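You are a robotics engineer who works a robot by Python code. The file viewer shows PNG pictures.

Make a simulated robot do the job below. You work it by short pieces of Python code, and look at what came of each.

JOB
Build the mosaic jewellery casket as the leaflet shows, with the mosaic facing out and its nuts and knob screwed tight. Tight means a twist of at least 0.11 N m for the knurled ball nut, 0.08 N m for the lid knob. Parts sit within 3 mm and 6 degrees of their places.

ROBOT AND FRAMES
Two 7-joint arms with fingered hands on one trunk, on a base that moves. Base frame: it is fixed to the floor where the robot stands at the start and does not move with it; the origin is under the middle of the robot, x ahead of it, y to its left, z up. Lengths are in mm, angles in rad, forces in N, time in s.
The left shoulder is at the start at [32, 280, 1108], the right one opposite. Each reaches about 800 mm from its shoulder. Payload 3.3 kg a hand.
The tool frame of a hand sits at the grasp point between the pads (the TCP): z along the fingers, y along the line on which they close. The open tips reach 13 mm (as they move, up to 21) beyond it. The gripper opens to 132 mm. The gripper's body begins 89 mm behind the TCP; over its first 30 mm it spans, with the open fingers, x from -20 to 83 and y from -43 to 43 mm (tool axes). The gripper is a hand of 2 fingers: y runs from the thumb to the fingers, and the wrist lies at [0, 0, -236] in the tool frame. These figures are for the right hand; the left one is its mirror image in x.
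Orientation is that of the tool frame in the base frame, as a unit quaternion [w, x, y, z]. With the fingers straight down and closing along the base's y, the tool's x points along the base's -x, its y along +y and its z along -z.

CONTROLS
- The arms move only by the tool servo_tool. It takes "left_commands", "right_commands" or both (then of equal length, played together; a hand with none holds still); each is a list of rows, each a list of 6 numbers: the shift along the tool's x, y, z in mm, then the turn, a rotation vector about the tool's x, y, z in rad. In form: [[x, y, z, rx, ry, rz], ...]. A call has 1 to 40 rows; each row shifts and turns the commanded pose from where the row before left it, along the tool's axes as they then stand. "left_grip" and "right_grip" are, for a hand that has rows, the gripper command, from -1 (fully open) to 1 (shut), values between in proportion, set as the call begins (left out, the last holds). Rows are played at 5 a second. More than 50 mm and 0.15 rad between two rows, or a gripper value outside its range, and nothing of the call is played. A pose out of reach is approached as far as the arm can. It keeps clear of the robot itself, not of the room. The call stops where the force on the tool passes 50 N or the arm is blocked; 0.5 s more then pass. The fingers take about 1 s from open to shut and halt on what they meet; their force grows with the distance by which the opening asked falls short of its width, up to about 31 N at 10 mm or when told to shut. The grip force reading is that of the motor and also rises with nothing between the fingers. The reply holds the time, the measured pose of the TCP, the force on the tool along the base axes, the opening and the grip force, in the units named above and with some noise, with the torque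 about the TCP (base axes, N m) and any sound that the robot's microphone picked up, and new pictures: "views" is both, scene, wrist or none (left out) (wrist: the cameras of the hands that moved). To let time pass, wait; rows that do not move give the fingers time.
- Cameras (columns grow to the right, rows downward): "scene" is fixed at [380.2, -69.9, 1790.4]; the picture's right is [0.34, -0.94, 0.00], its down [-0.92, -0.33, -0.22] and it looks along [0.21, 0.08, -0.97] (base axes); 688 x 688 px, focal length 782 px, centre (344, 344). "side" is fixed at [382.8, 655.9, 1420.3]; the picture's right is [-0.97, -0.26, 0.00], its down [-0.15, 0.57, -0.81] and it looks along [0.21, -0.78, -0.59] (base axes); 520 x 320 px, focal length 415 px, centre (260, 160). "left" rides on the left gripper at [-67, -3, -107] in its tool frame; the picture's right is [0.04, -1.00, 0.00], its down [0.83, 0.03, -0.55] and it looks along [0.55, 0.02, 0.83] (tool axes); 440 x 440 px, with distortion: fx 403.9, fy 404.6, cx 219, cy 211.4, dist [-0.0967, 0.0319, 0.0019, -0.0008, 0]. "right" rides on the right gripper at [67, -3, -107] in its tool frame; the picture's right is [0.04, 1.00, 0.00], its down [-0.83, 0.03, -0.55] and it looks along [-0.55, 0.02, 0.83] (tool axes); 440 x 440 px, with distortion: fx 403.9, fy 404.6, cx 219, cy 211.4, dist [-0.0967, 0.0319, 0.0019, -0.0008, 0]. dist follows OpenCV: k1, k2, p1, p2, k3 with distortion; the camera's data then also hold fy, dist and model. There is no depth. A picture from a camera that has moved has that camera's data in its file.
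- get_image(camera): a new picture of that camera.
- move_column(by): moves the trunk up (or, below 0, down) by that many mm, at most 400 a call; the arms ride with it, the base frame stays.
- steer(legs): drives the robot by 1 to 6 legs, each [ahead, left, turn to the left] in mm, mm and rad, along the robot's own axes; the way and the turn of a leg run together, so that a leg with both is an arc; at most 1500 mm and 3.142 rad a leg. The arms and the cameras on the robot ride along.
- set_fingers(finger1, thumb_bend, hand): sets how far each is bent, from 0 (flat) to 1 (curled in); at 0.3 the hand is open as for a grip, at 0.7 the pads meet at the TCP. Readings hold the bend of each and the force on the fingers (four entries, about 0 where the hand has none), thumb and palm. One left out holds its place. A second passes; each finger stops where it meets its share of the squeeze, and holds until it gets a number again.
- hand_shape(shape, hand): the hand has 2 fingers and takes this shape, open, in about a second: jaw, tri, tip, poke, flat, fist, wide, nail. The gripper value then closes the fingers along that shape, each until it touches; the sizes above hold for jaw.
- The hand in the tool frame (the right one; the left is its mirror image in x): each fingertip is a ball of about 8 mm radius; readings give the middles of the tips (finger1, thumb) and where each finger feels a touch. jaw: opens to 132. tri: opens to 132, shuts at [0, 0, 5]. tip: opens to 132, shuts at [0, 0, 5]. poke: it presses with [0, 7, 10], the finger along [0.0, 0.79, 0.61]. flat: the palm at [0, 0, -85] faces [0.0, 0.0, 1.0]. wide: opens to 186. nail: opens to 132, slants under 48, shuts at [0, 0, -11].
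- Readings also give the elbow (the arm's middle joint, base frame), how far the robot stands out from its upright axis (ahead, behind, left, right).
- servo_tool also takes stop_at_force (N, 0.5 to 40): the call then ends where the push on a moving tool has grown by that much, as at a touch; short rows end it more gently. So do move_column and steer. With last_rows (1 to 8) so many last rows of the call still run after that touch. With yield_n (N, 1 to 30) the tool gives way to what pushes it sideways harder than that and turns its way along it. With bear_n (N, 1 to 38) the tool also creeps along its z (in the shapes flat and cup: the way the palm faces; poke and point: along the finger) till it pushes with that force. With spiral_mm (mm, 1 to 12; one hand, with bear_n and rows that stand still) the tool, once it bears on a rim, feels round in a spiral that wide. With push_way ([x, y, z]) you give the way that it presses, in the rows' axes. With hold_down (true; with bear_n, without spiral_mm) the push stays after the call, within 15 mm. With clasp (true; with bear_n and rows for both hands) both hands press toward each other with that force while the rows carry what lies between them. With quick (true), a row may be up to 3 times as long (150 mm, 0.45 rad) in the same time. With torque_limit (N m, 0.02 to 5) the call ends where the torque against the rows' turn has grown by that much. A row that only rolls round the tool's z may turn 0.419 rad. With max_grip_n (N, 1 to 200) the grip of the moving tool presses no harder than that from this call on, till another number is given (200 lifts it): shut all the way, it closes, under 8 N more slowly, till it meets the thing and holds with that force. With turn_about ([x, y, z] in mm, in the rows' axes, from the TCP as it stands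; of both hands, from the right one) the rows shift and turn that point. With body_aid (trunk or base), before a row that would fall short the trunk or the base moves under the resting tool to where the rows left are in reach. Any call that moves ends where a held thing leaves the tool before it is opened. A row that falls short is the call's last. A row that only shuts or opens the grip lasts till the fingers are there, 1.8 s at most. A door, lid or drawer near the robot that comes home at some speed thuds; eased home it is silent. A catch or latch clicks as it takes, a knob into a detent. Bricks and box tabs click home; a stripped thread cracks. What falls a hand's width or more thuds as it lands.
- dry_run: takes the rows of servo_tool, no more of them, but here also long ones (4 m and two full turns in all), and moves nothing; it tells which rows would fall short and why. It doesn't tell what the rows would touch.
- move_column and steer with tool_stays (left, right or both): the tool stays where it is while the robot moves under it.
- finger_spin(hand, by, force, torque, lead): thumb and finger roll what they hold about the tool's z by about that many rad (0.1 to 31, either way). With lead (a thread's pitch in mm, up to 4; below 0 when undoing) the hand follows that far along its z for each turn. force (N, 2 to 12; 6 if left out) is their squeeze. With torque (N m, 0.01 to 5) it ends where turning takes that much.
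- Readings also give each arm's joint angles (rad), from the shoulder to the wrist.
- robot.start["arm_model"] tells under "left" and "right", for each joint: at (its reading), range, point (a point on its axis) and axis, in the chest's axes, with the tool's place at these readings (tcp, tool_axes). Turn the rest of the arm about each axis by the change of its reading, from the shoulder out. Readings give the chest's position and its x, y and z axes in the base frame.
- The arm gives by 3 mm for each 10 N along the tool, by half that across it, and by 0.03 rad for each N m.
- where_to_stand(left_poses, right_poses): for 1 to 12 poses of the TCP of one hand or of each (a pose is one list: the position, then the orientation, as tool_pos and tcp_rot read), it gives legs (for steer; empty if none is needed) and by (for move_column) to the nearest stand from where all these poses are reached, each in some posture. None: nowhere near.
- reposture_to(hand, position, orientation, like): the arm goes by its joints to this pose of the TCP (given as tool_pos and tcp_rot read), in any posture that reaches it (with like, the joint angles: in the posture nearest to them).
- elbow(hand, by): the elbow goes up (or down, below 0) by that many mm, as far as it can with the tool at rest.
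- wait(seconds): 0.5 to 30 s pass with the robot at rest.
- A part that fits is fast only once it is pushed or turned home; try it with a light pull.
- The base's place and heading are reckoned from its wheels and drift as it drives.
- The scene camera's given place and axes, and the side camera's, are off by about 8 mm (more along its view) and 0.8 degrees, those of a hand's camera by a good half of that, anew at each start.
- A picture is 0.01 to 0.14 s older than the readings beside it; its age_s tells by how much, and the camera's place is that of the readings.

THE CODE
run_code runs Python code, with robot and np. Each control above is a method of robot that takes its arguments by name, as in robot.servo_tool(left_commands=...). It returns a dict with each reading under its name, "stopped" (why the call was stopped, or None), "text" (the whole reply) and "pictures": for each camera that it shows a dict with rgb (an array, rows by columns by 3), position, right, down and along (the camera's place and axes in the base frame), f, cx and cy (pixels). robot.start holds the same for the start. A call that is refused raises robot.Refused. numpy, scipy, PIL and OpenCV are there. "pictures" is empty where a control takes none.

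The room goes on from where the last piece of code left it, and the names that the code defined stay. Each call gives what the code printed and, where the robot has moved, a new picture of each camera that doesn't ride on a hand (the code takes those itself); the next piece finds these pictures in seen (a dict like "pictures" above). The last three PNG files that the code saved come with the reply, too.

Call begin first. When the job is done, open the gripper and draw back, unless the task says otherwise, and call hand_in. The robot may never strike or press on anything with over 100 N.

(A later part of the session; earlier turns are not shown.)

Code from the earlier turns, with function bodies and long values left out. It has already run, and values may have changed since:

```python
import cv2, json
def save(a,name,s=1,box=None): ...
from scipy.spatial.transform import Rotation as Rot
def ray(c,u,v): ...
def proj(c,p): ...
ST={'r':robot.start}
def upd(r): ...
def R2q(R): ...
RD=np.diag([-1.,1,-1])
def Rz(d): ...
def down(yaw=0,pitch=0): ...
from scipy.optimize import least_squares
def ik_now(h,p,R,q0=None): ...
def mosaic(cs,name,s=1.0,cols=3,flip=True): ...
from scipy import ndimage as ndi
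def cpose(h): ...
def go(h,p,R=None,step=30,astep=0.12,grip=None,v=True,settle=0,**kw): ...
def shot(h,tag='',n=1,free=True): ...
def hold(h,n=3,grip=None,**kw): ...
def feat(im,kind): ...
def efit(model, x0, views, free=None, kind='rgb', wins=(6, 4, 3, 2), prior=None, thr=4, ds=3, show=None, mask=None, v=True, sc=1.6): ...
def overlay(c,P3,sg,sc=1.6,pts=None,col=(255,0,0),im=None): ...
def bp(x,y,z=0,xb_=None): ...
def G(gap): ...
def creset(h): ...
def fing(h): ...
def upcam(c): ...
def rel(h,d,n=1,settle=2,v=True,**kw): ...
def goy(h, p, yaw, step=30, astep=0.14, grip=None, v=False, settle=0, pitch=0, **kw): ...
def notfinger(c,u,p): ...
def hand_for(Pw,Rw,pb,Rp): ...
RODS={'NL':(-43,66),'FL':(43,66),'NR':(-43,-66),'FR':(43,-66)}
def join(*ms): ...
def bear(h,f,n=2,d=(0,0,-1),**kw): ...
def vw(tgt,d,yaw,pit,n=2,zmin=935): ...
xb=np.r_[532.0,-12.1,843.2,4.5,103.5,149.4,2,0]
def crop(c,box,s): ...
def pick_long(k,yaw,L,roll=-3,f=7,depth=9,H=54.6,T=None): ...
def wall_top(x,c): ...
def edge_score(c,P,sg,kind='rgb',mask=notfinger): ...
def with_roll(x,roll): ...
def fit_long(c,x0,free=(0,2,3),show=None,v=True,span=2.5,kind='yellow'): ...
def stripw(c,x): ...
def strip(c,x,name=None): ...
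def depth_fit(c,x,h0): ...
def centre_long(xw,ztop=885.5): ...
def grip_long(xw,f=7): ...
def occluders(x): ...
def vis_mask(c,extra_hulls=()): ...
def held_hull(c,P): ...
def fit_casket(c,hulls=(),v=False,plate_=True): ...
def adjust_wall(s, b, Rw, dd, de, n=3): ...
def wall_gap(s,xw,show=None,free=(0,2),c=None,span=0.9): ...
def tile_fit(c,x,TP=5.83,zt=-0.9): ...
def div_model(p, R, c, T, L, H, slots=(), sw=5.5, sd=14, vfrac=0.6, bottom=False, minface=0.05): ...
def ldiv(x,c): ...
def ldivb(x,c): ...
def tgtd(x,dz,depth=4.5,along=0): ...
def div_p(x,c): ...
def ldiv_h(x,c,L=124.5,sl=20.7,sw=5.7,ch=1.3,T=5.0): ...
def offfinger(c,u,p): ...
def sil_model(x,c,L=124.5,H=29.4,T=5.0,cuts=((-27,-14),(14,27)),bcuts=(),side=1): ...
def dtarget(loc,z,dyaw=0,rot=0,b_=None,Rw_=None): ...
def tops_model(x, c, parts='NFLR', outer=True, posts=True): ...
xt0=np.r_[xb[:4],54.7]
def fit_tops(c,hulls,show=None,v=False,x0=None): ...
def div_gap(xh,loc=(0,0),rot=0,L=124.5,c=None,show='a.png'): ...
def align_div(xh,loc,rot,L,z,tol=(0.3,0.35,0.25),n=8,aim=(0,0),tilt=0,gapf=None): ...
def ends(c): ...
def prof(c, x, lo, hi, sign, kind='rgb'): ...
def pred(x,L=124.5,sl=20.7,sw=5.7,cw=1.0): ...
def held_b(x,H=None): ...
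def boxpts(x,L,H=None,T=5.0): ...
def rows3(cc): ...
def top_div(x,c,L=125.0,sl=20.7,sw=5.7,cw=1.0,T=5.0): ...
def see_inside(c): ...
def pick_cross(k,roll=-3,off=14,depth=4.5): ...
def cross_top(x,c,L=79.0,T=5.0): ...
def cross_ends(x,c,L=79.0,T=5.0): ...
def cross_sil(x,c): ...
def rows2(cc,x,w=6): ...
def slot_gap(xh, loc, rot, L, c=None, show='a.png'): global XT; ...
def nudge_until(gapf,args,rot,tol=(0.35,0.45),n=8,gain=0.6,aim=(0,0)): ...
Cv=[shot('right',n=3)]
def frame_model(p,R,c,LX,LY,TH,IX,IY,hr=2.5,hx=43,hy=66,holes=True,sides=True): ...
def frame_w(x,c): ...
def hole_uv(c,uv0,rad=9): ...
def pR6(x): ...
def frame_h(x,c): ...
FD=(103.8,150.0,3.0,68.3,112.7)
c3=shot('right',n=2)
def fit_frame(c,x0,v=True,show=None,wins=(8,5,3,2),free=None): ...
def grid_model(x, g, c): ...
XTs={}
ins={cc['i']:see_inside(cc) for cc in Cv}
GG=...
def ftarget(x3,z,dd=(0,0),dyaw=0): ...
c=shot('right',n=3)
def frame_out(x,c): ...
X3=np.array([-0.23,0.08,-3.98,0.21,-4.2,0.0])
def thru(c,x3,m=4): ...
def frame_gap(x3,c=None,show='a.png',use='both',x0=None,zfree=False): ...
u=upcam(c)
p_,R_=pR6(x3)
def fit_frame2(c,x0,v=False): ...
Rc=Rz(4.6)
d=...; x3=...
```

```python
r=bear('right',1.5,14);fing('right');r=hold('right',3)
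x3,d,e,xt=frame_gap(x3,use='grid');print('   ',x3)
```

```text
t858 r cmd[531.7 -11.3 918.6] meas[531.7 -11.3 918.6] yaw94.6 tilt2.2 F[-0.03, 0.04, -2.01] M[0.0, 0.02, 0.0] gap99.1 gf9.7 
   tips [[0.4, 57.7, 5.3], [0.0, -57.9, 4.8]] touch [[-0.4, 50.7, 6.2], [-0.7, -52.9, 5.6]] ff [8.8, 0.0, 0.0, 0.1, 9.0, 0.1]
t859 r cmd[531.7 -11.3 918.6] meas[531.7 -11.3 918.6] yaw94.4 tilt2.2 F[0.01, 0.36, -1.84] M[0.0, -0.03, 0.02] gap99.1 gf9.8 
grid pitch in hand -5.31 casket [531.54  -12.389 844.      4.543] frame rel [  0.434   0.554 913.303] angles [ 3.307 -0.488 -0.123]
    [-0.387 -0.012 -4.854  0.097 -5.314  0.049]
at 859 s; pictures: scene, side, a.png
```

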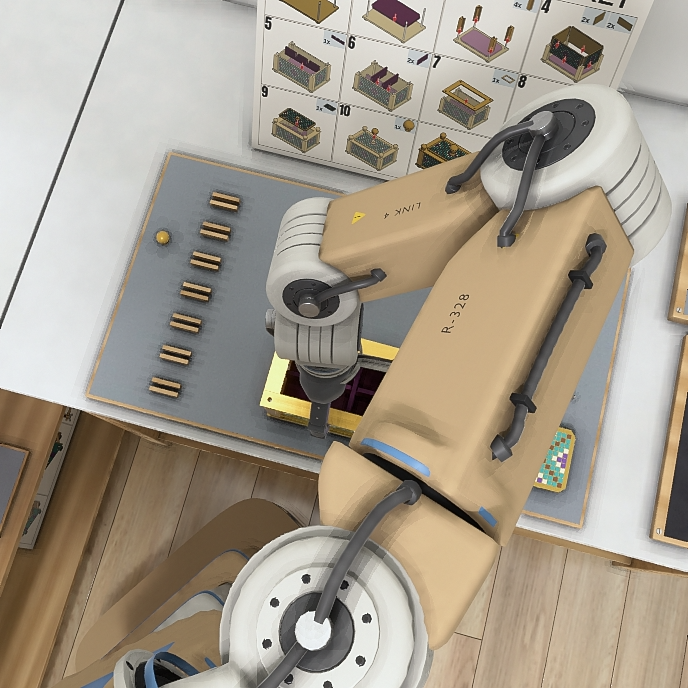

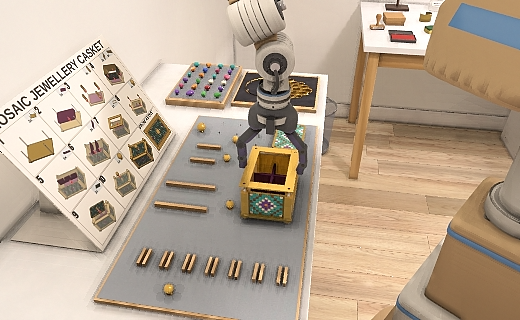

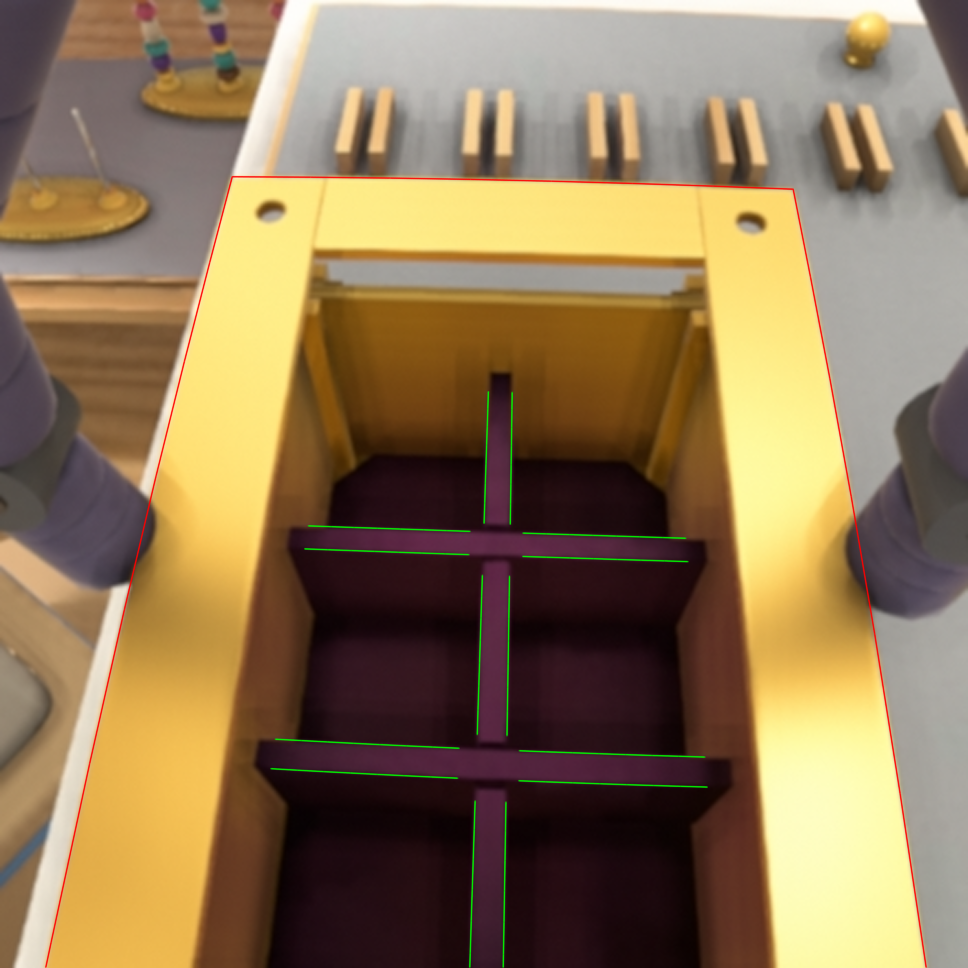

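```python
r=bear('right',1.5,14);fing('right');r=hold('right',3)
x3,d,e,xt=frame_gap(x3,use='grid');print('   ',x3)
```

```text
t862 r cmd[531.6 -11.4 913.1] meas[531.6 -11.4 913.1] yaw94.4 tilt2.2 F[-0.2, 0.02, -1.88] M[-0.02, -0.02, 0.02] gap99.1 gf10.0 
   tips [[0.4, 57.7, 5.3], [0.0, -57.9, 4.8]] touch [[-0.2, 51.1, 6.1], [0.0, -52.8, 4.9]] ff [8.9, 0.0, 0.0, 0.0, 8.9, 0.0]
t863 r cmd[531.6 -11.4 913.1] meas[531.6 -11.4 913.1] yaw94.4 tilt2.2 F[0.15, -0.16, -1.67] M[0.02, 0.03, 0.02] gap99.1 gf9.7 
grid pitch in hand -4.87 casket [531.222 -12.177 844.      4.583] frame rel [  0.429   0.269 907.64 ] angles [ 2.84  -0.485 -0.144]
    [-0.338 -0.029 -4.868  0.129 -4.869  0.032]
at 863 s; pictures: scene, side, a.png
```

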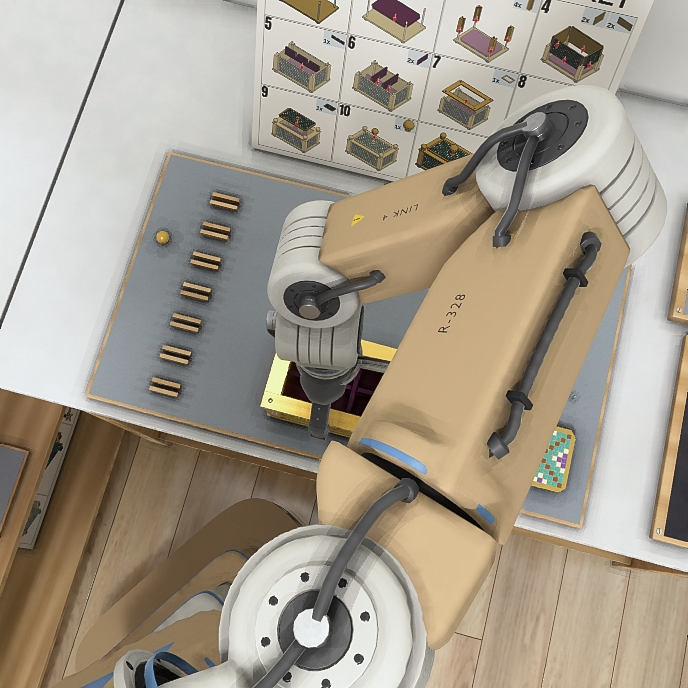

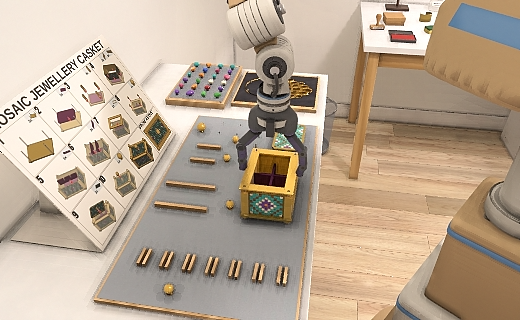

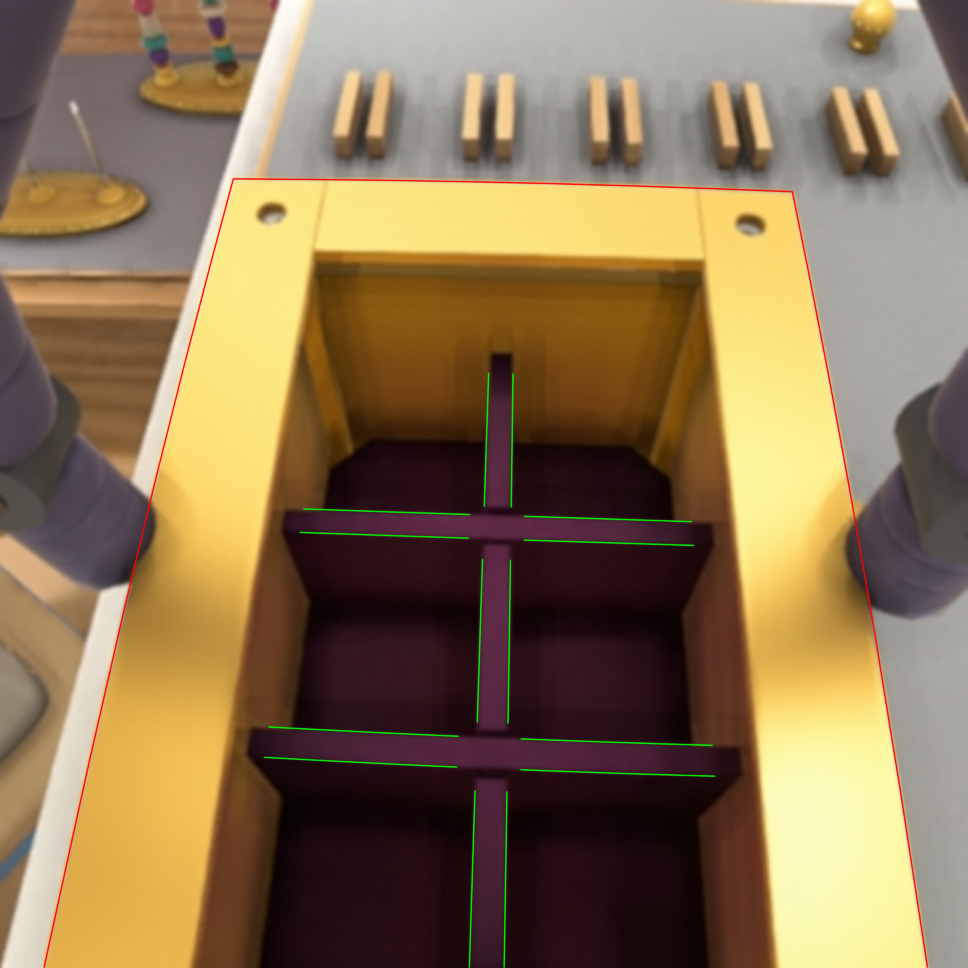

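```python
for i in range(3):
    r=bear('right',2.0,12);r=hold('right',3)
    if r['right_mean force'][2]>-0.6:break
fing('right')
x3,d,e,xt=frame_gap(x3,use='grid');print('   ',x3)
```

```text
t865 r cmd[530.9 -12.2 905.9] meas[530.9 -12.2 905.9] yaw94.6 tilt2.2 F[-0.07, 0.02, -1.87] M[0.02, 0.06, -0.03] gap98.8 gf9.7 
t866 r cmd[530.9 -12.2 905.9] meas[530.9 -12.2 905.9] yaw94.5 tilt2.2 F[0.44, -0.02, 0.41] M[0.0, 0.04, 0.04] gap98.9 gf9.9 
   tips [[0.4, 57.7, 5.3], [-0.2, -57.8, 5.2]] touch [[-0.4, 50.6, 6.5], [0.2, -52.7, 4.4]] ff [9.0, 0.1, 0.2, 0.1, 8.8, 0.1]
grid pitch in hand -2.00 casket [532.211 -13.257 844.      4.569] frame rel [  0.22    0.649 900.898] angles [-0.123 -0.137 -0.105]
    [-0.329  0.017 -4.15   0.267 -1.999  0.034]
at 866 s; pictures: scene, side, a.png
```

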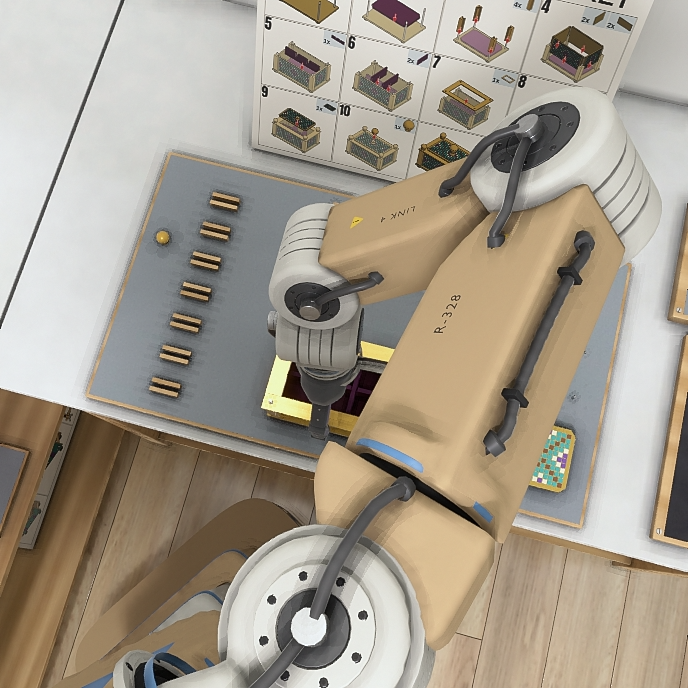

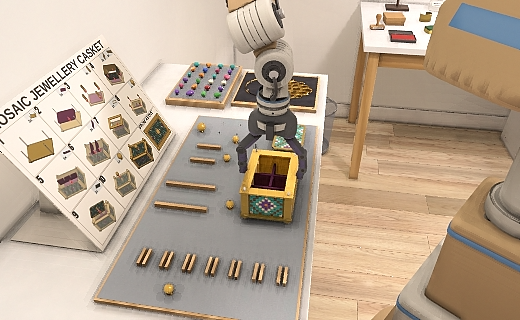

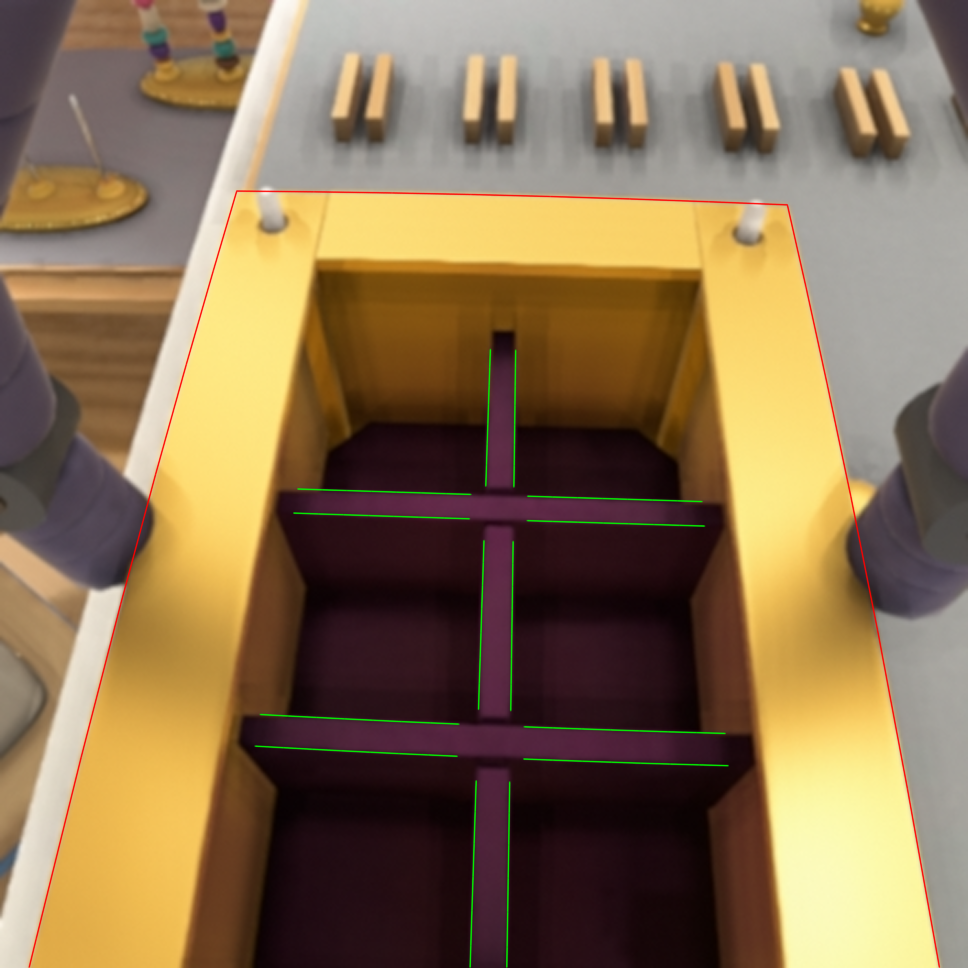

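```python
r=hold('right',5,grip=G(122))
r=rel('right',[0,0,60],4)
hold('right',2,grip=-1)
Kv=[]
for yaw,pit,d_ in((95,-15,90),(5,-10,85),(5,15,70)):
    cc=vw(bp(0,0,58),d_,yaw,pit,n=3)
    if cc is not None:Kv.append(cc)
cc=vw([607,40,842],105,110,10,n=3)
mosaic(Kv+[cc],'a.png',2,2);Nv=[cc]
```

```text
t868 r cmd[530.9 -12.2 905.9] meas[530.9 -12.2 905.9] yaw94.5 tilt2.2 F[-0.19, -0.01, 0.38] M[-0.02, 0.01, -0.01] gap123.1 gf0.0 
t869 r cmd[530.5 -12.3 966.5] meas[530.  -12.3 967.1] yaw94.5 tilt2.0 F[0.6, 0.07, 0.35] M[0.01, 0.01, -0.01] gap123.1 gf0.0 
t870 r cmd[530.5 -12.3 966.5] meas[530.  -12.3 967.1] yaw94.5 tilt2.2 F[0.2, -0.13, 0.09] M[-0.01, -0.03, 0.01] gap131.7 gf0.0 
no ik [ 535.375  -50.036 1004.644] 2.2803083559637742
no ik [466.112 -18.373 956.12 ] 41.637293065256685
too low [637.797 -44.615 932.742]
Traceback (most recent call last):
  File "code141", line 9, in <module>
    mosaic(Kv+[cc],'a.png',2,2);Nv=[cc]
    ~~~~~~^^^^^^^^^^^^^^^^^^^^^
  File "code13", line 12, in mosaic
    save(np.vstack([np.hstack(ims[i:i+cols]) for i in range(0,len(ims),cols)]),name,s)
                    ~~~~~~~~~^^^^^^^^^^^^^^^
ValueError: all the input arrays must have same number of dimensions, but the array at index 0 has 3 dimension(s) and the array at index 1 has 1 dimension(s)
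at 873 s; pictures: scene, side
```

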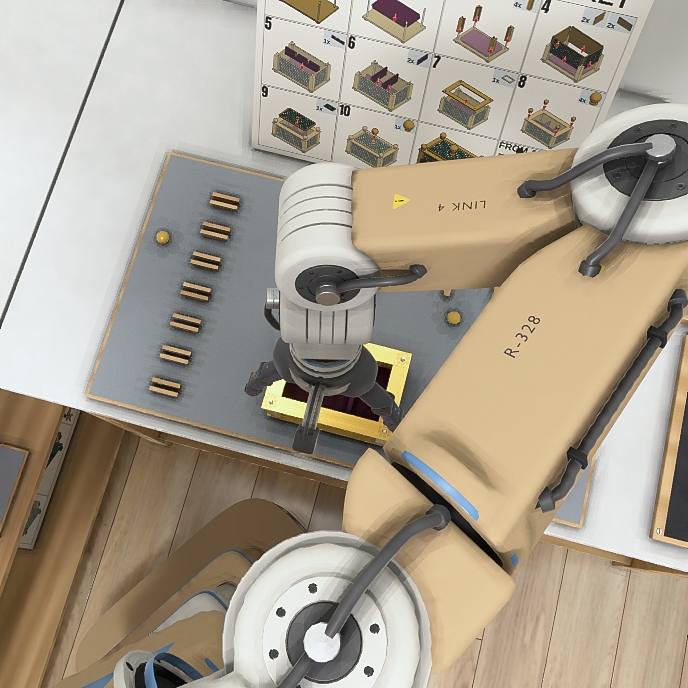

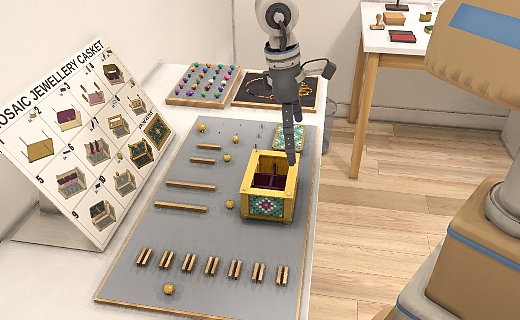

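```python
q0=ST['r']['right_joint angles']
for k in RODS:
    for z in(920,960):
        q,e,mg,el=ik_now('right',bp(*RODS[k],z-xb[2]),down(95),q0);print(k,z,np.round(q,2),round(e,1),round(mg,2))
print(robot.where_to_stand(right_poses=[[642,272,848]+list(map(float,R2q(down(95)))),[642,272,950]+list(map(float,R2q(down(95))))])['text'])
Nv=[]
r=goy('right',[650,-130,960],5)
for tgt,d_,yaw,pit in(([665,-117,840],45,95,0),([665,-117,840],45,95,25),([665,-117,840],45,185,0),([665,-117,840],45,-20,-20)):
    cc=vw(tgt,d_,yaw,pit,n=3,zmin=870) if yaw!=-20 else None
    if cc is not None:Nv.append(cc)
mosaic(Nv,'a.png',1.5,3)
ims=[]
for cc in Nv:
    u=proj(cc,np.array([665,-117,840.]));cx,cy=int(439-u[0]),int(439-u[1]);ims.append(crop(cc,(cx-50,cy-50,cx+50,cy+50),6))
save(np.hstack(ims),'b.png')
```

```text
NL 920 [ 1.12  1.08 -1.76  2.18 -1.18 -0.5   0.42] 0.0 0.29
NL 960 [ 1.35  1.1  -1.88  2.31 -1.25 -0.41  0.56] 0.0 0.21
FL 920 [ 1.12  1.2  -1.66  1.91 -1.13 -0.32  0.05] 0.0 0.33
FL 960 [ 1.31  1.24 -1.74  2.01 -1.23 -0.25  0.14] 0.0 0.24
NR 920 [ 0.57  1.56 -1.53  2.33 -0.77 -0.61 -0.09] 0.0 0.18
NR 960 [ 0.7   1.65 -1.5   2.46 -0.95 -0.55  0.04] 0.0 0.05
FR 920 [ 0.73  1.61 -1.53  2.06 -0.83 -0.32 -0.27] 0.0 0.45
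FR 960 [ 0.84  1.69 -1.49  2.17 -0.97 -0.27 -0.2 ] 0.0 0.35
legs: [[75.0, 0.0, 0.0]]
by: -100.0
too low [ 669.289 -166.029  866.702]
at 881 s; pictures: scene, side, a.png, b.png
```

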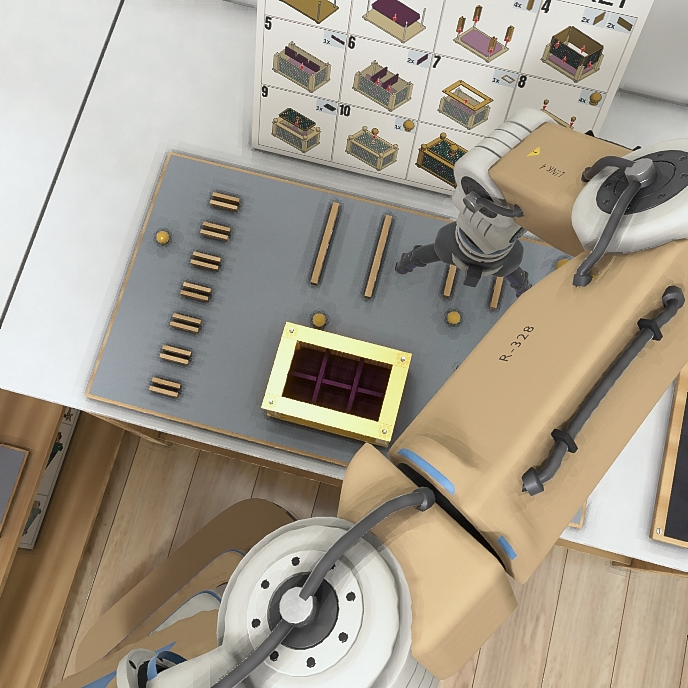

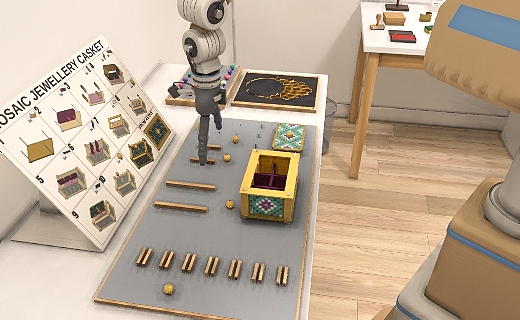

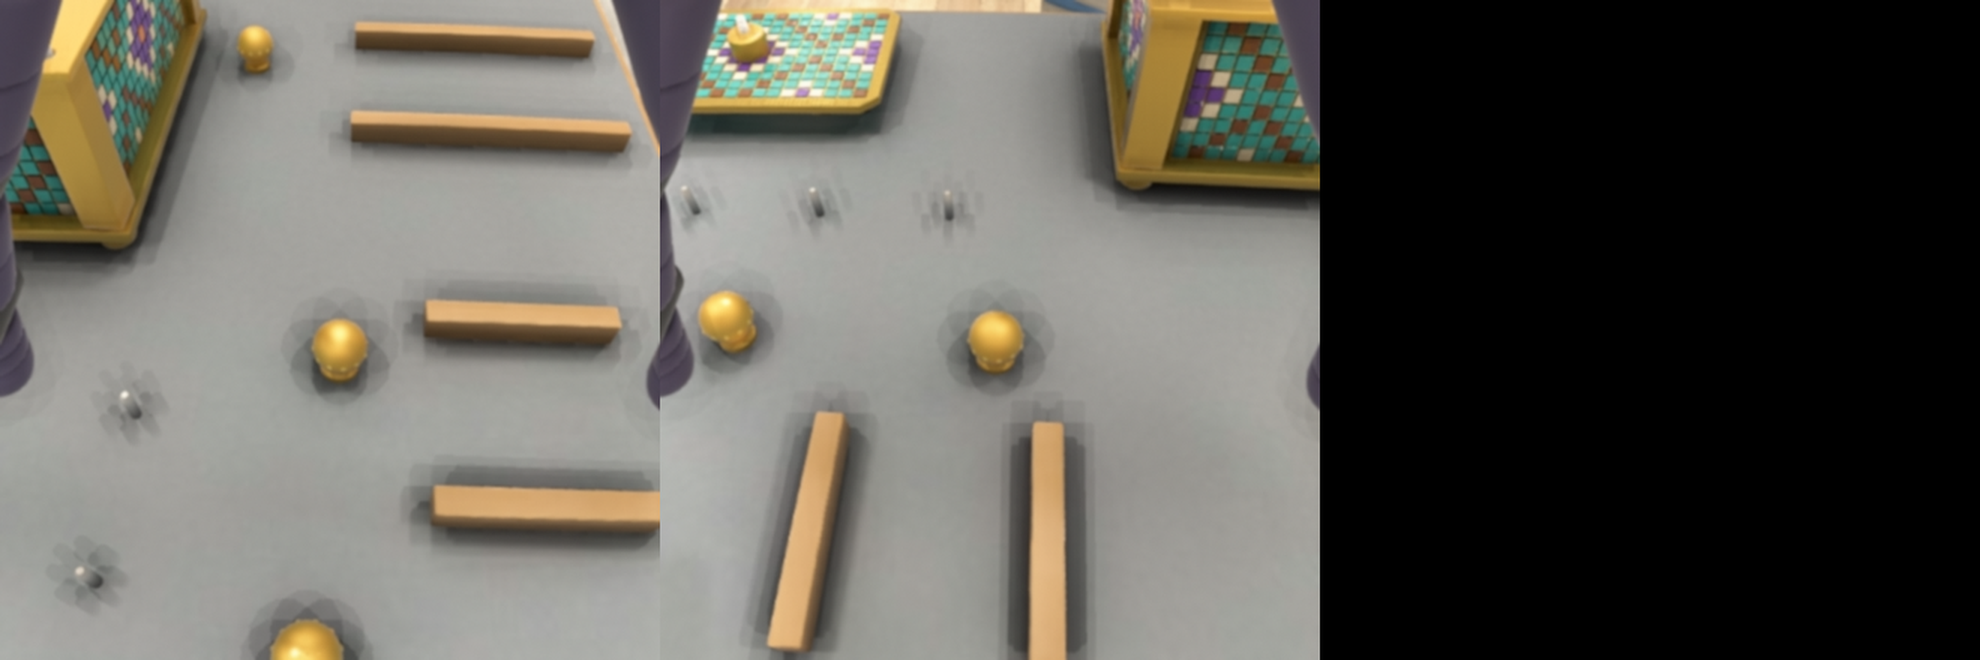

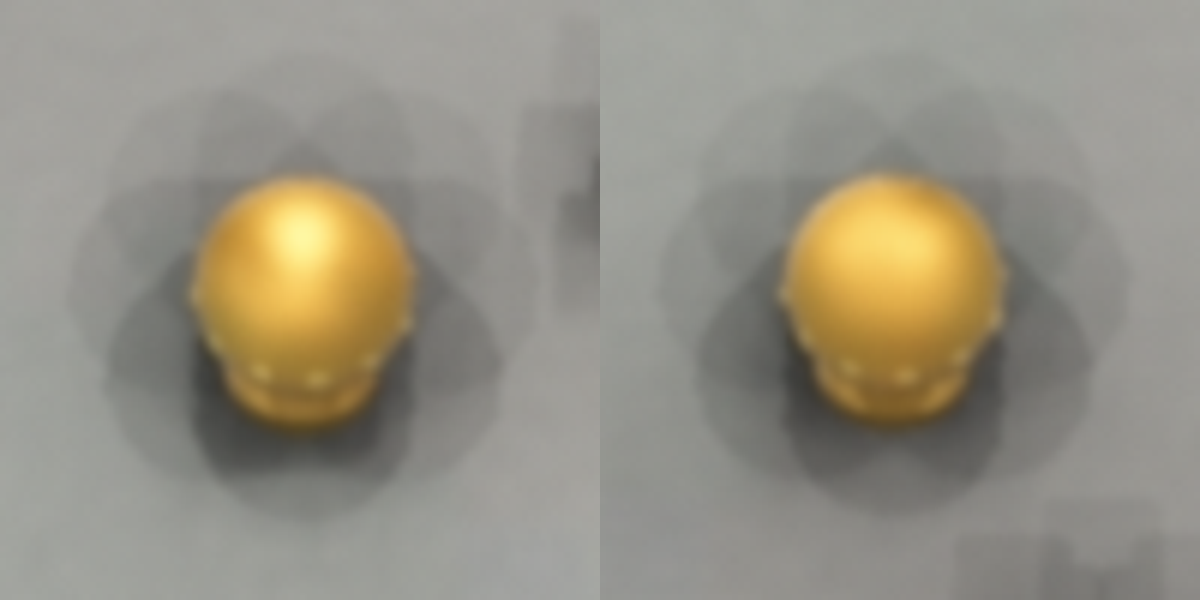

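```python
def sphere_pts(ctr,r,c,n=40):
    v=ctr-c['position'];D=np.linalg.norm(v);v/=D;a=np.cross(v,[0,0,1.]);a/=np.linalg.norm(a);b_=np.cross(a,v)
    th=np.linspace(0,2*np.pi,n,endpoint=False);rr=r*np.sqrt(1-(r/D)**2)
    return ctr-v*r*r/D+rr*(np.outer(np.cos(th),b_)+np.outer(np.sin(th),a)),th   # th=0: upper side
def radial_edges(c,pts,ctr_uv,w=3,kind='yellow'):
    f=cv2.GaussianBlur(feat(c['rgb'],kind),(0,0),0.6).reshape(440,440,-1);u=proj(c,pts);n=u-ctr_uv;n/=np.linalg.norm(n,axis=1)[:,None]
    o=np.arange(-w-0.5,w+0.51,0.25);S=u[:,None]+o[None,:,None]*n[:,None]
    pr=np.stack([ndi.map_coordinates(f[...,k],[S[...,1],S[...,0]],order=1,mode='nearest') for k in range(f.shape[2])],-1)
    g=-(pr[:,4:,0]-pr[:,:-4,0]) if kind=='yellow' else np.linalg.norm(pr[:,4:]-pr[:,:-4],axis=2)
    g=ndi.gaussian_filter1d(g,1.5,axis=1,mode='nearest');m=g.argmax(1);oo=o[2:-2];ok=(m>0)&(m<len(oo)-1)&(g.max(1)>5)
    mm=np.clip(m,1,len(oo)-2);i=np.arange(len(m));y0,y1,y2=g[i,mm-1],g[i,mm],g[i,mm+1];off=oo[mm]+0.125*(y0-y2)/(y0-2*y1+y2-1e-9)
    return u+off[:,None]*n,n,ok
def nut_pts(x,c,ax=None,arc=115,carc=55):
    # x: centre, ball radius, collar radius, depth of the collar's bottom under the centre
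    ctr=np.array(x[:3],float);P,th=sphere_pts(ctr,x[3],c,48);P=P[np.abs((th+np.pi)%(2*np.pi)-np.pi)<np.radians(arc)]
    ax=np.array([0,0,1.]) if ax is None else ax;v=c['position']-ctr;v=v-ax*(v@ax);v/=np.linalg.norm(v);w=np.cross(ax,v)
    t=np.radians(np.linspace(-carc,carc,13));Q=ctr-ax*x[5]+x[4]*(np.outer(np.cos(t),v)+np.outer(np.sin(t),w))
    return P,Q
def fit_nut(views,x0,free=(0,1,2,3),collar=False,wins=(6,4,2,2),show=None,kind='yellow',v=True,arc=115):
    x=np.array(x0,float);free=list(free)
    def pts(x,c):
        P,Q=nut_pts(x,c,arc=arc);return np.vstack([P,Q]) if collar else P
    for w in wins:
        D=[]
        for c in views:
            q,n,ok=radial_edges(c,pts(x,c),proj(c,x[:3]),w,kind);ok&=np.array([notfinger(c,u,None) for u in q]);D.append((q,n,ok))
        def fun(y):
            xx=x.copy();xx[free]=y
            return np.concatenate([((proj(c,pts(xx,c))-q)*n).sum(1)[ok] for c,(q,n,ok) in zip(views,D)]+[(y-np.array(x0)[free])*0.05])
        s=least_squares(fun,x[free],loss='soft_l1',f_scale=0.5);x[free]=s.x
    if v:print('nut',x,'n',[int(d[2].sum()) for d in D],'res %.2f'%np.median(np.abs(s.fun)))
    if show:
        ims=[]
        for c,(q,n,ok) in zip(views,D):
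            u=proj(c,x[:3]);cx,cy=int(np.clip(439-u[0],50,390)),int(np.clip(439-u[1],50,390));im=crop(c,(cx-50,cy-50,cx+50,cy+50),6).copy()
            for pp,col in((proj(c,np.vstack(nut_pts(x,c,arc=181))),(255,0,0)),(q[ok],(0,255,255))):
                for a in pp: cv2.circle(im,(int((439.5-a[0]-cx+50)*6),int((439.5-a[1]-cy+50)*6)),2,col,-1)
            ims.append(im)
        save(np.hstack(ims),show)
    return x
xn=fit_nut(Nv,[665,-117,842,8,6,10.5])
for cc in Nv: fit_nut([cc],xn,free=(0,1,3))
xn2=fit_nut(Nv,xn,free=(4,5),collar=True,show='a.png')
```

```text
nut [ 664.934 -117.991  842.992    7.676    6.      10.5  ] n [31, 31] res 0.33
nut [ 664.798 -117.744  842.992    7.681    6.      10.5  ] n [31] res 0.07
nut [ 665.187 -118.08   842.992    7.667    6.      10.5  ] n [31] res 0.11
nut [ 664.934 -117.991  842.992    7.676   -0.041   20.017] n [44, 44] res 0.34
at 881 s; pictures: a.png
```

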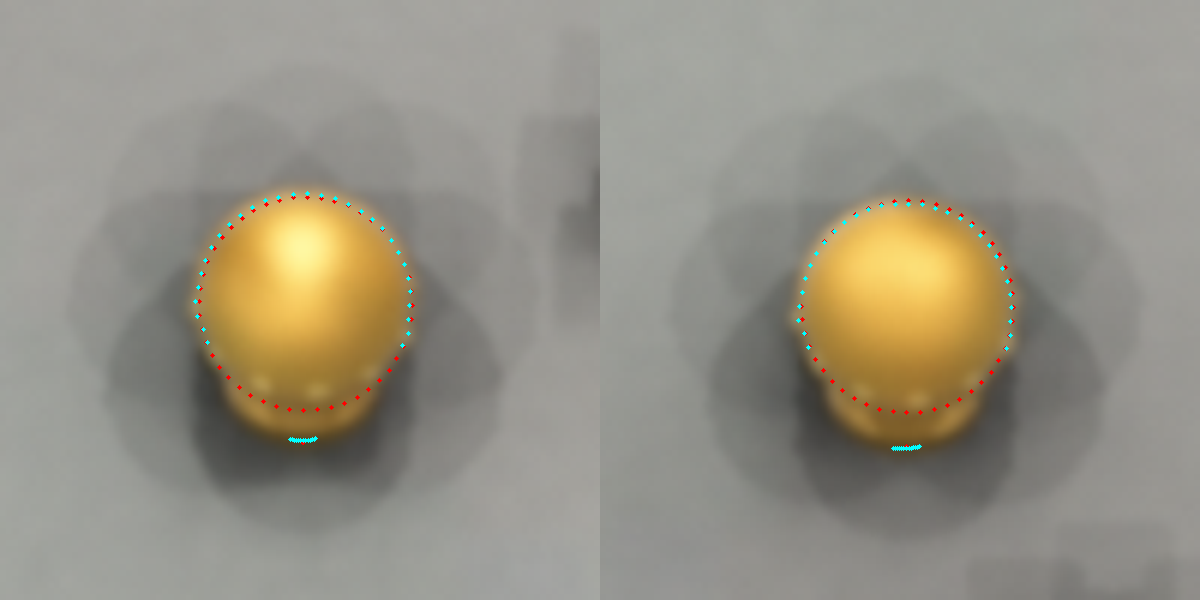

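```python
r=upd(robot.hand_shape(shape='tip',hand='right'));print(r['text'][:900]);creset('right')
NR_=7.7;NZ=842.7
def approach_nut(xy,yaw,z=NZ,rad=NR_,gap=30,high=915):
    goy('right',[xy[0],xy[1],high],yaw,grip=G(gap))
    go('right',[xy[0],xy[1],z+35],step=12,settle=2,v=False);c=shot('right',n=2)
    x=fit_nut([c],[xy[0],xy[1],z,rad,6,11],free=(0,1),wins=(12,7,4,2,2))
    r=go('right',[x[0],x[1],z+5.0],step=4,settle=2,stop_at_force=3)
    for i in range(6):
        c=shot('right',n=2);x=fit_nut([c],x,free=(0,1),wins=(5,3,2,2),v=False)
        t=RD@c['Rt'].T@(x[:3]-c['tcp']);print('nut in tool',t)
        err=t-[0,0.4,-4.8]
        if abs(err[0])<0.5 and abs(err[1])<0.8 and abs(err[2])<0.6:break
        rel('right',c['Rt']@RD@err*0.7,1,v=False,stop_at_force=3)
    fing('right');fit_nut([c],x,free=(0,1,3),show='a.png');return x,t,c
x,t0,c0=approach_nut((665,-118),185)
save(c0['rgb'][::-1,::-1],'b.png',2)
```

```text
t: 882.0
left_tool_pos: [101.5, 461.8, 1383.3]
left_tcp_rot: [-0.001, -0.506, 0.862, 0.0]
left_force: [0.5, -0.1, 0.5]
left_moment: [0.02, -0.01, 0.0]
left_finger_gap: 132.0
left_grasp_force: 0.1
left_shape: jaw
left_bend: [0.3, 0.3]
left_finger forces: [0.0, 0.0, 0.0, 0.0, 0.1, 0.0]
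left_fingertips: [[0.4, 74.1, 4.9], [0.1, -74.2, 4.8]]
left_joint angles: [2.698, -0.038, -2.543, 1.257, -1.218, 1.342, -2.217]
left_elbow: [-68.1, 292.0, 1625.2]
right_tool_pos: [699.0, -113.8, 885.2]
right_tcp_rot: [0.0, 0.999, 0.043, 0.004]
right_force: [-0.3, 1.1, -0.4]
right_moment: [0.03, -0.01, 0.01]
right_finger_gap: 131.7
right_grasp_force: 0.1
right_shape: tip
right_bend: [0.29, 0.3]
right_finger forces: [0.0, 0.1, 0.0, 0.0, 0.0, 0.1]
right_fingertips: [[0.0, 74.3, 6.1], [-0.1, -74.1, 4.6]]
right_joint angles: [1.15, 1.517, -2.023, 1.47, -0.689, 0.047, -2.18]
right_elbow: [594.6, -205.5, 1343.3]
tr
nut [ 665.159 -117.933  842.7      7.7      6.      11.   ] n [31] res 0.07
t887 r cmd[ 664.9 -118.   847.4] meas[ 664.3 -118.1  846.6] yaw-175.1 tilt0.3 F[-0.16, 0.04, -0.19] M[0.01, 0.0, 0.05] gap29.9 gf0.1 
nut in tool [-0.982  0.337 -4.144]
nut in tool [-0.611  0.389 -4.363]
nut in tool [-0.028  0.383 -4.817]
   tips [[0.1, 23.5, 4.5], [0.0, -24.2, 5.2]] touch None ff [0.1, 0.0, 0.0, 0.1, 0.0, 0.0]
nut [ 665.883 -117.815  842.7      7.715    6.      11.   ] n [31] res 0.13
at 888 s; pictures: scene, side, a.png, b.png
```

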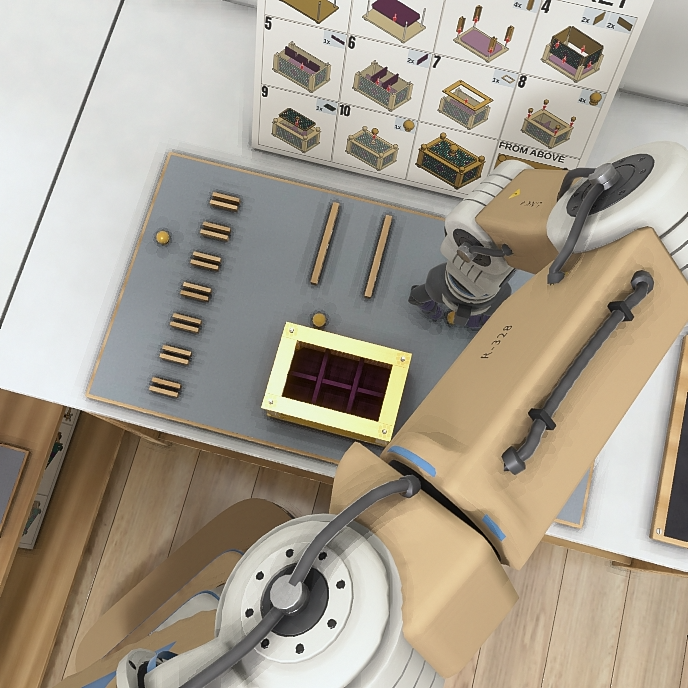

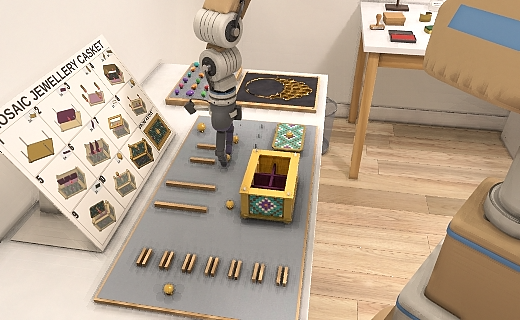

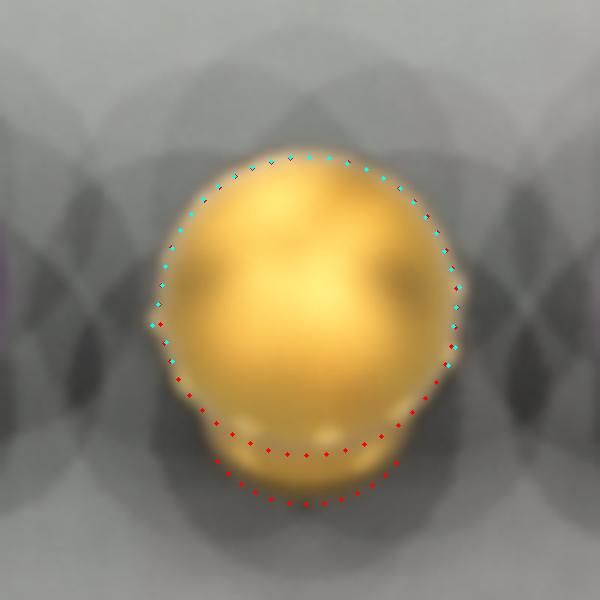

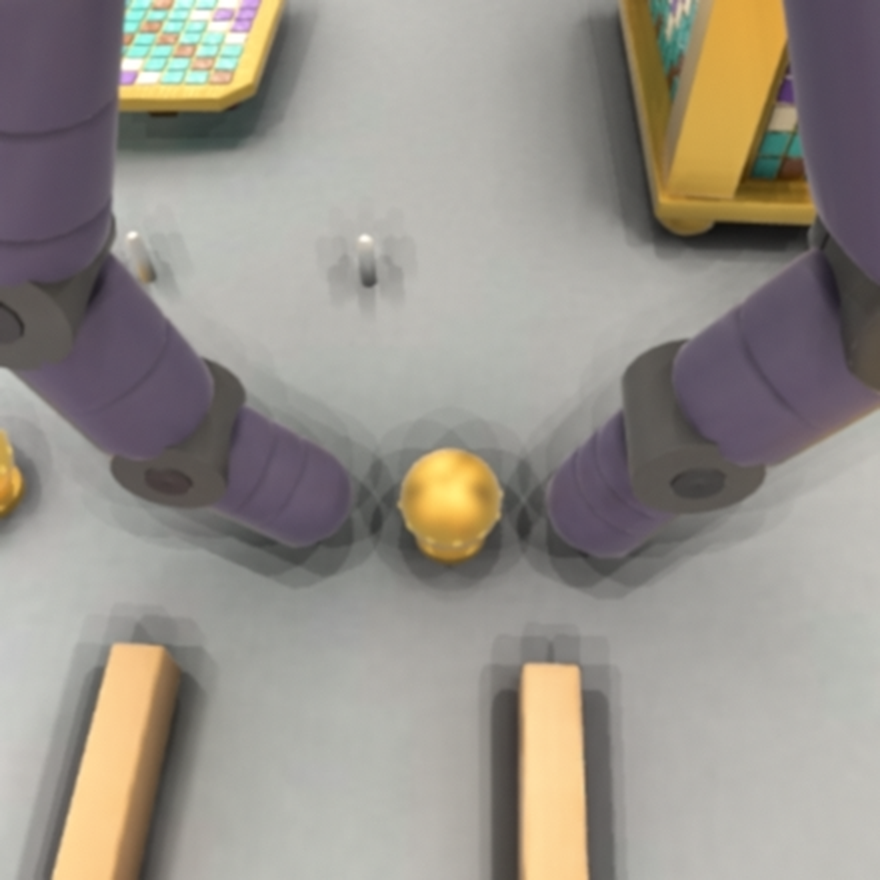

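```python
r=hold('right',7,grip=1,max_grip_n=6);fing('right')
c1=shot('right',n=2)
r=rel('right',[0,0,16],4,settle=4);fing('right')
c2=shot('right',n=3)
def nut_hand(c,x0=(0,0.4,-4.6),rad=NR_,show=None,free=(0,1),arc=60):
    return fit_nut([upcam(c)],[*x0,rad,5.8,10],free=free,show=show,arc=arc)
for cc in(c0,c1,c2): nut_hand(cc)
save(np.hstack([crop(cc,(165,195,285,315),5) for cc in(c0,c1,c2)]),'a.png')
```

```text
t891 r cmd[ 665.8 -117.8  847.8] meas[ 665.8 -117.3  847.4] yaw-175.1 tilt0.3 F[-0.06, 0.04, 0.32] M[0.01, 0.02, 0.0] gap11.5 gf5.8 
   tips [[0.2, 12.8, 4.6], [0.0, -13.6, 3.9]] touch [[0.1, 6.8, 5.1], [0.8, -8.2, 4.5]] ff [6.2, 0.0, 0.0, 0.1, 6.0, 0.0]
t892 r cmd[ 666.  -117.9  863.8] meas[ 666.8 -118.7  863.7] yaw-175.1 tilt0.3 F[-0.19, 0.17, 0.15] M[0.0, -0.01, 0.02] gap11.5 gf6.3 
   tips [[0.2, 12.8, 4.6], [0.0, -13.6, 3.9]] touch [[0.0, 6.7, 5.2], [0.2, -7.8, 4.1]] ff [6.2, 0.1, 0.1, 0.0, 6.0, 0.1]
nut [-0.166  0.426 -4.6    7.7    5.8   10.   ] n [16] res 0.06
nut [ 0.171  0.28  -4.6    7.7    5.8   10.   ] n [16] res 0.05
nut [ 0.085  0.286 -4.6    7.7    5.8   10.   ] n [16] res 0.08
at 893 s; pictures: scene, side, a.png
```

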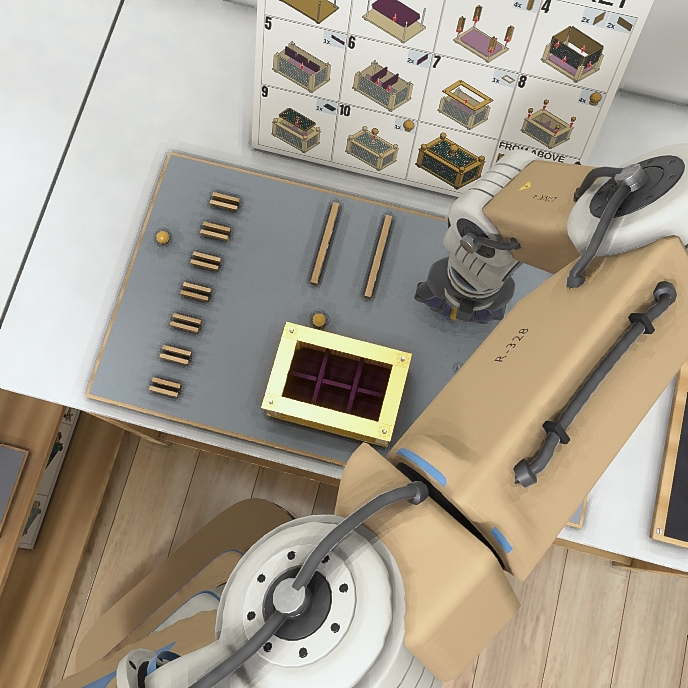

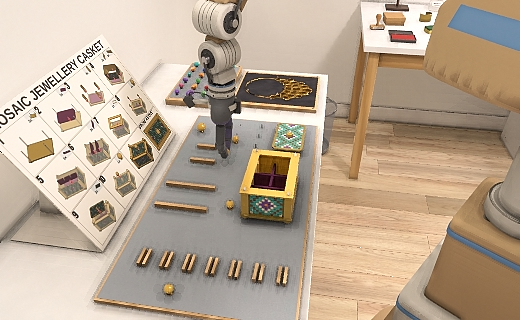

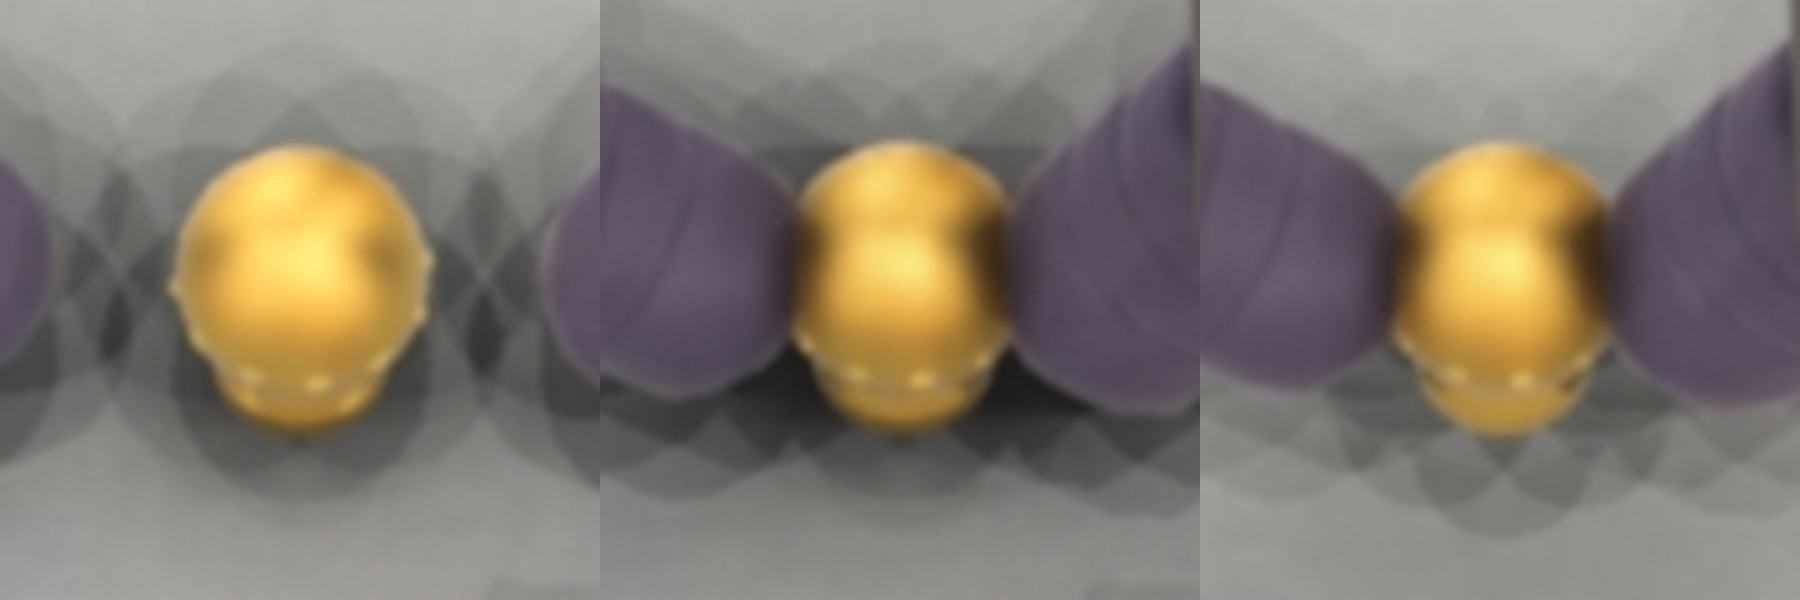

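```python
def frame_top(x,c):
    # outer silhouette and inner top edges of the seated frame; x: cx,cy,ztop,yaw
    P,sg=frame_model(np.array(x[:3]),Rz(x[3]),c,103.8,150.0,3.0,68.0,114.0);P=P.copy()
    P[8:,2]=x[2];P[:8,2]=x[2]
    return P,sg
XF=efit(frame_top,[531.8,-12.8,901.7,4.6],Kv,kind='rgb',wins=(4,3,2),ds=1.5,thr=3,mask=notfinger,show='b.png',sc=2.2)
rel('right',[0,0,88],4,v=False)
def rodw(k,z,x=None):
    x=XF if x is None else x;return np.r_[(np.array(x[:3])+Rz(x[3])@[*RODS[k],0])[:2],z]
NB=np.array([0.1,0.29,-15.0])
def nut_to(k,zb,yaw,dd=(0,0),**kw):
    R=down(yaw);return go('right',rodw(k,zb)+np.r_[dd,0]-R@RD@NB,R,**kw)
r=nut_to('FR',937,185,step=20)
r=nut_to('FR',928,185,step=10,settle=2)
c=shot('right',n=3)
im=overlay(c,*frame_top(XF,c),sc=2.4);P_=np.array([rodw('FR',902),rodw('FR',910.5)]);save(overlay(c,P_,[(0,1)],sc=2.4,im=im,col=(0,0,255)),'a.png')
```

```text
fit [532.358 -12.502 901.661   4.548] n [1007] med res 0.23
t895 r cmd[580.6 -74.8 952. ] meas[581.  -75.8 952.3] yaw-175.1 tilt0.3 F[0.0, 0.2, 0.4] M[0.0, -0.02, 0.03] gap11.4 gf6.6 
t896 r cmd[580.6 -74.8 943. ] meas[581.3 -76.1 943.1] yaw-175.1 tilt0.3 F[-0.06, 0.23, -0.14] M[-0.02, -0.01, -0.02] gap11.4 gf5.9
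at 896 s; pictures: scene, side, b.png, a.png
```

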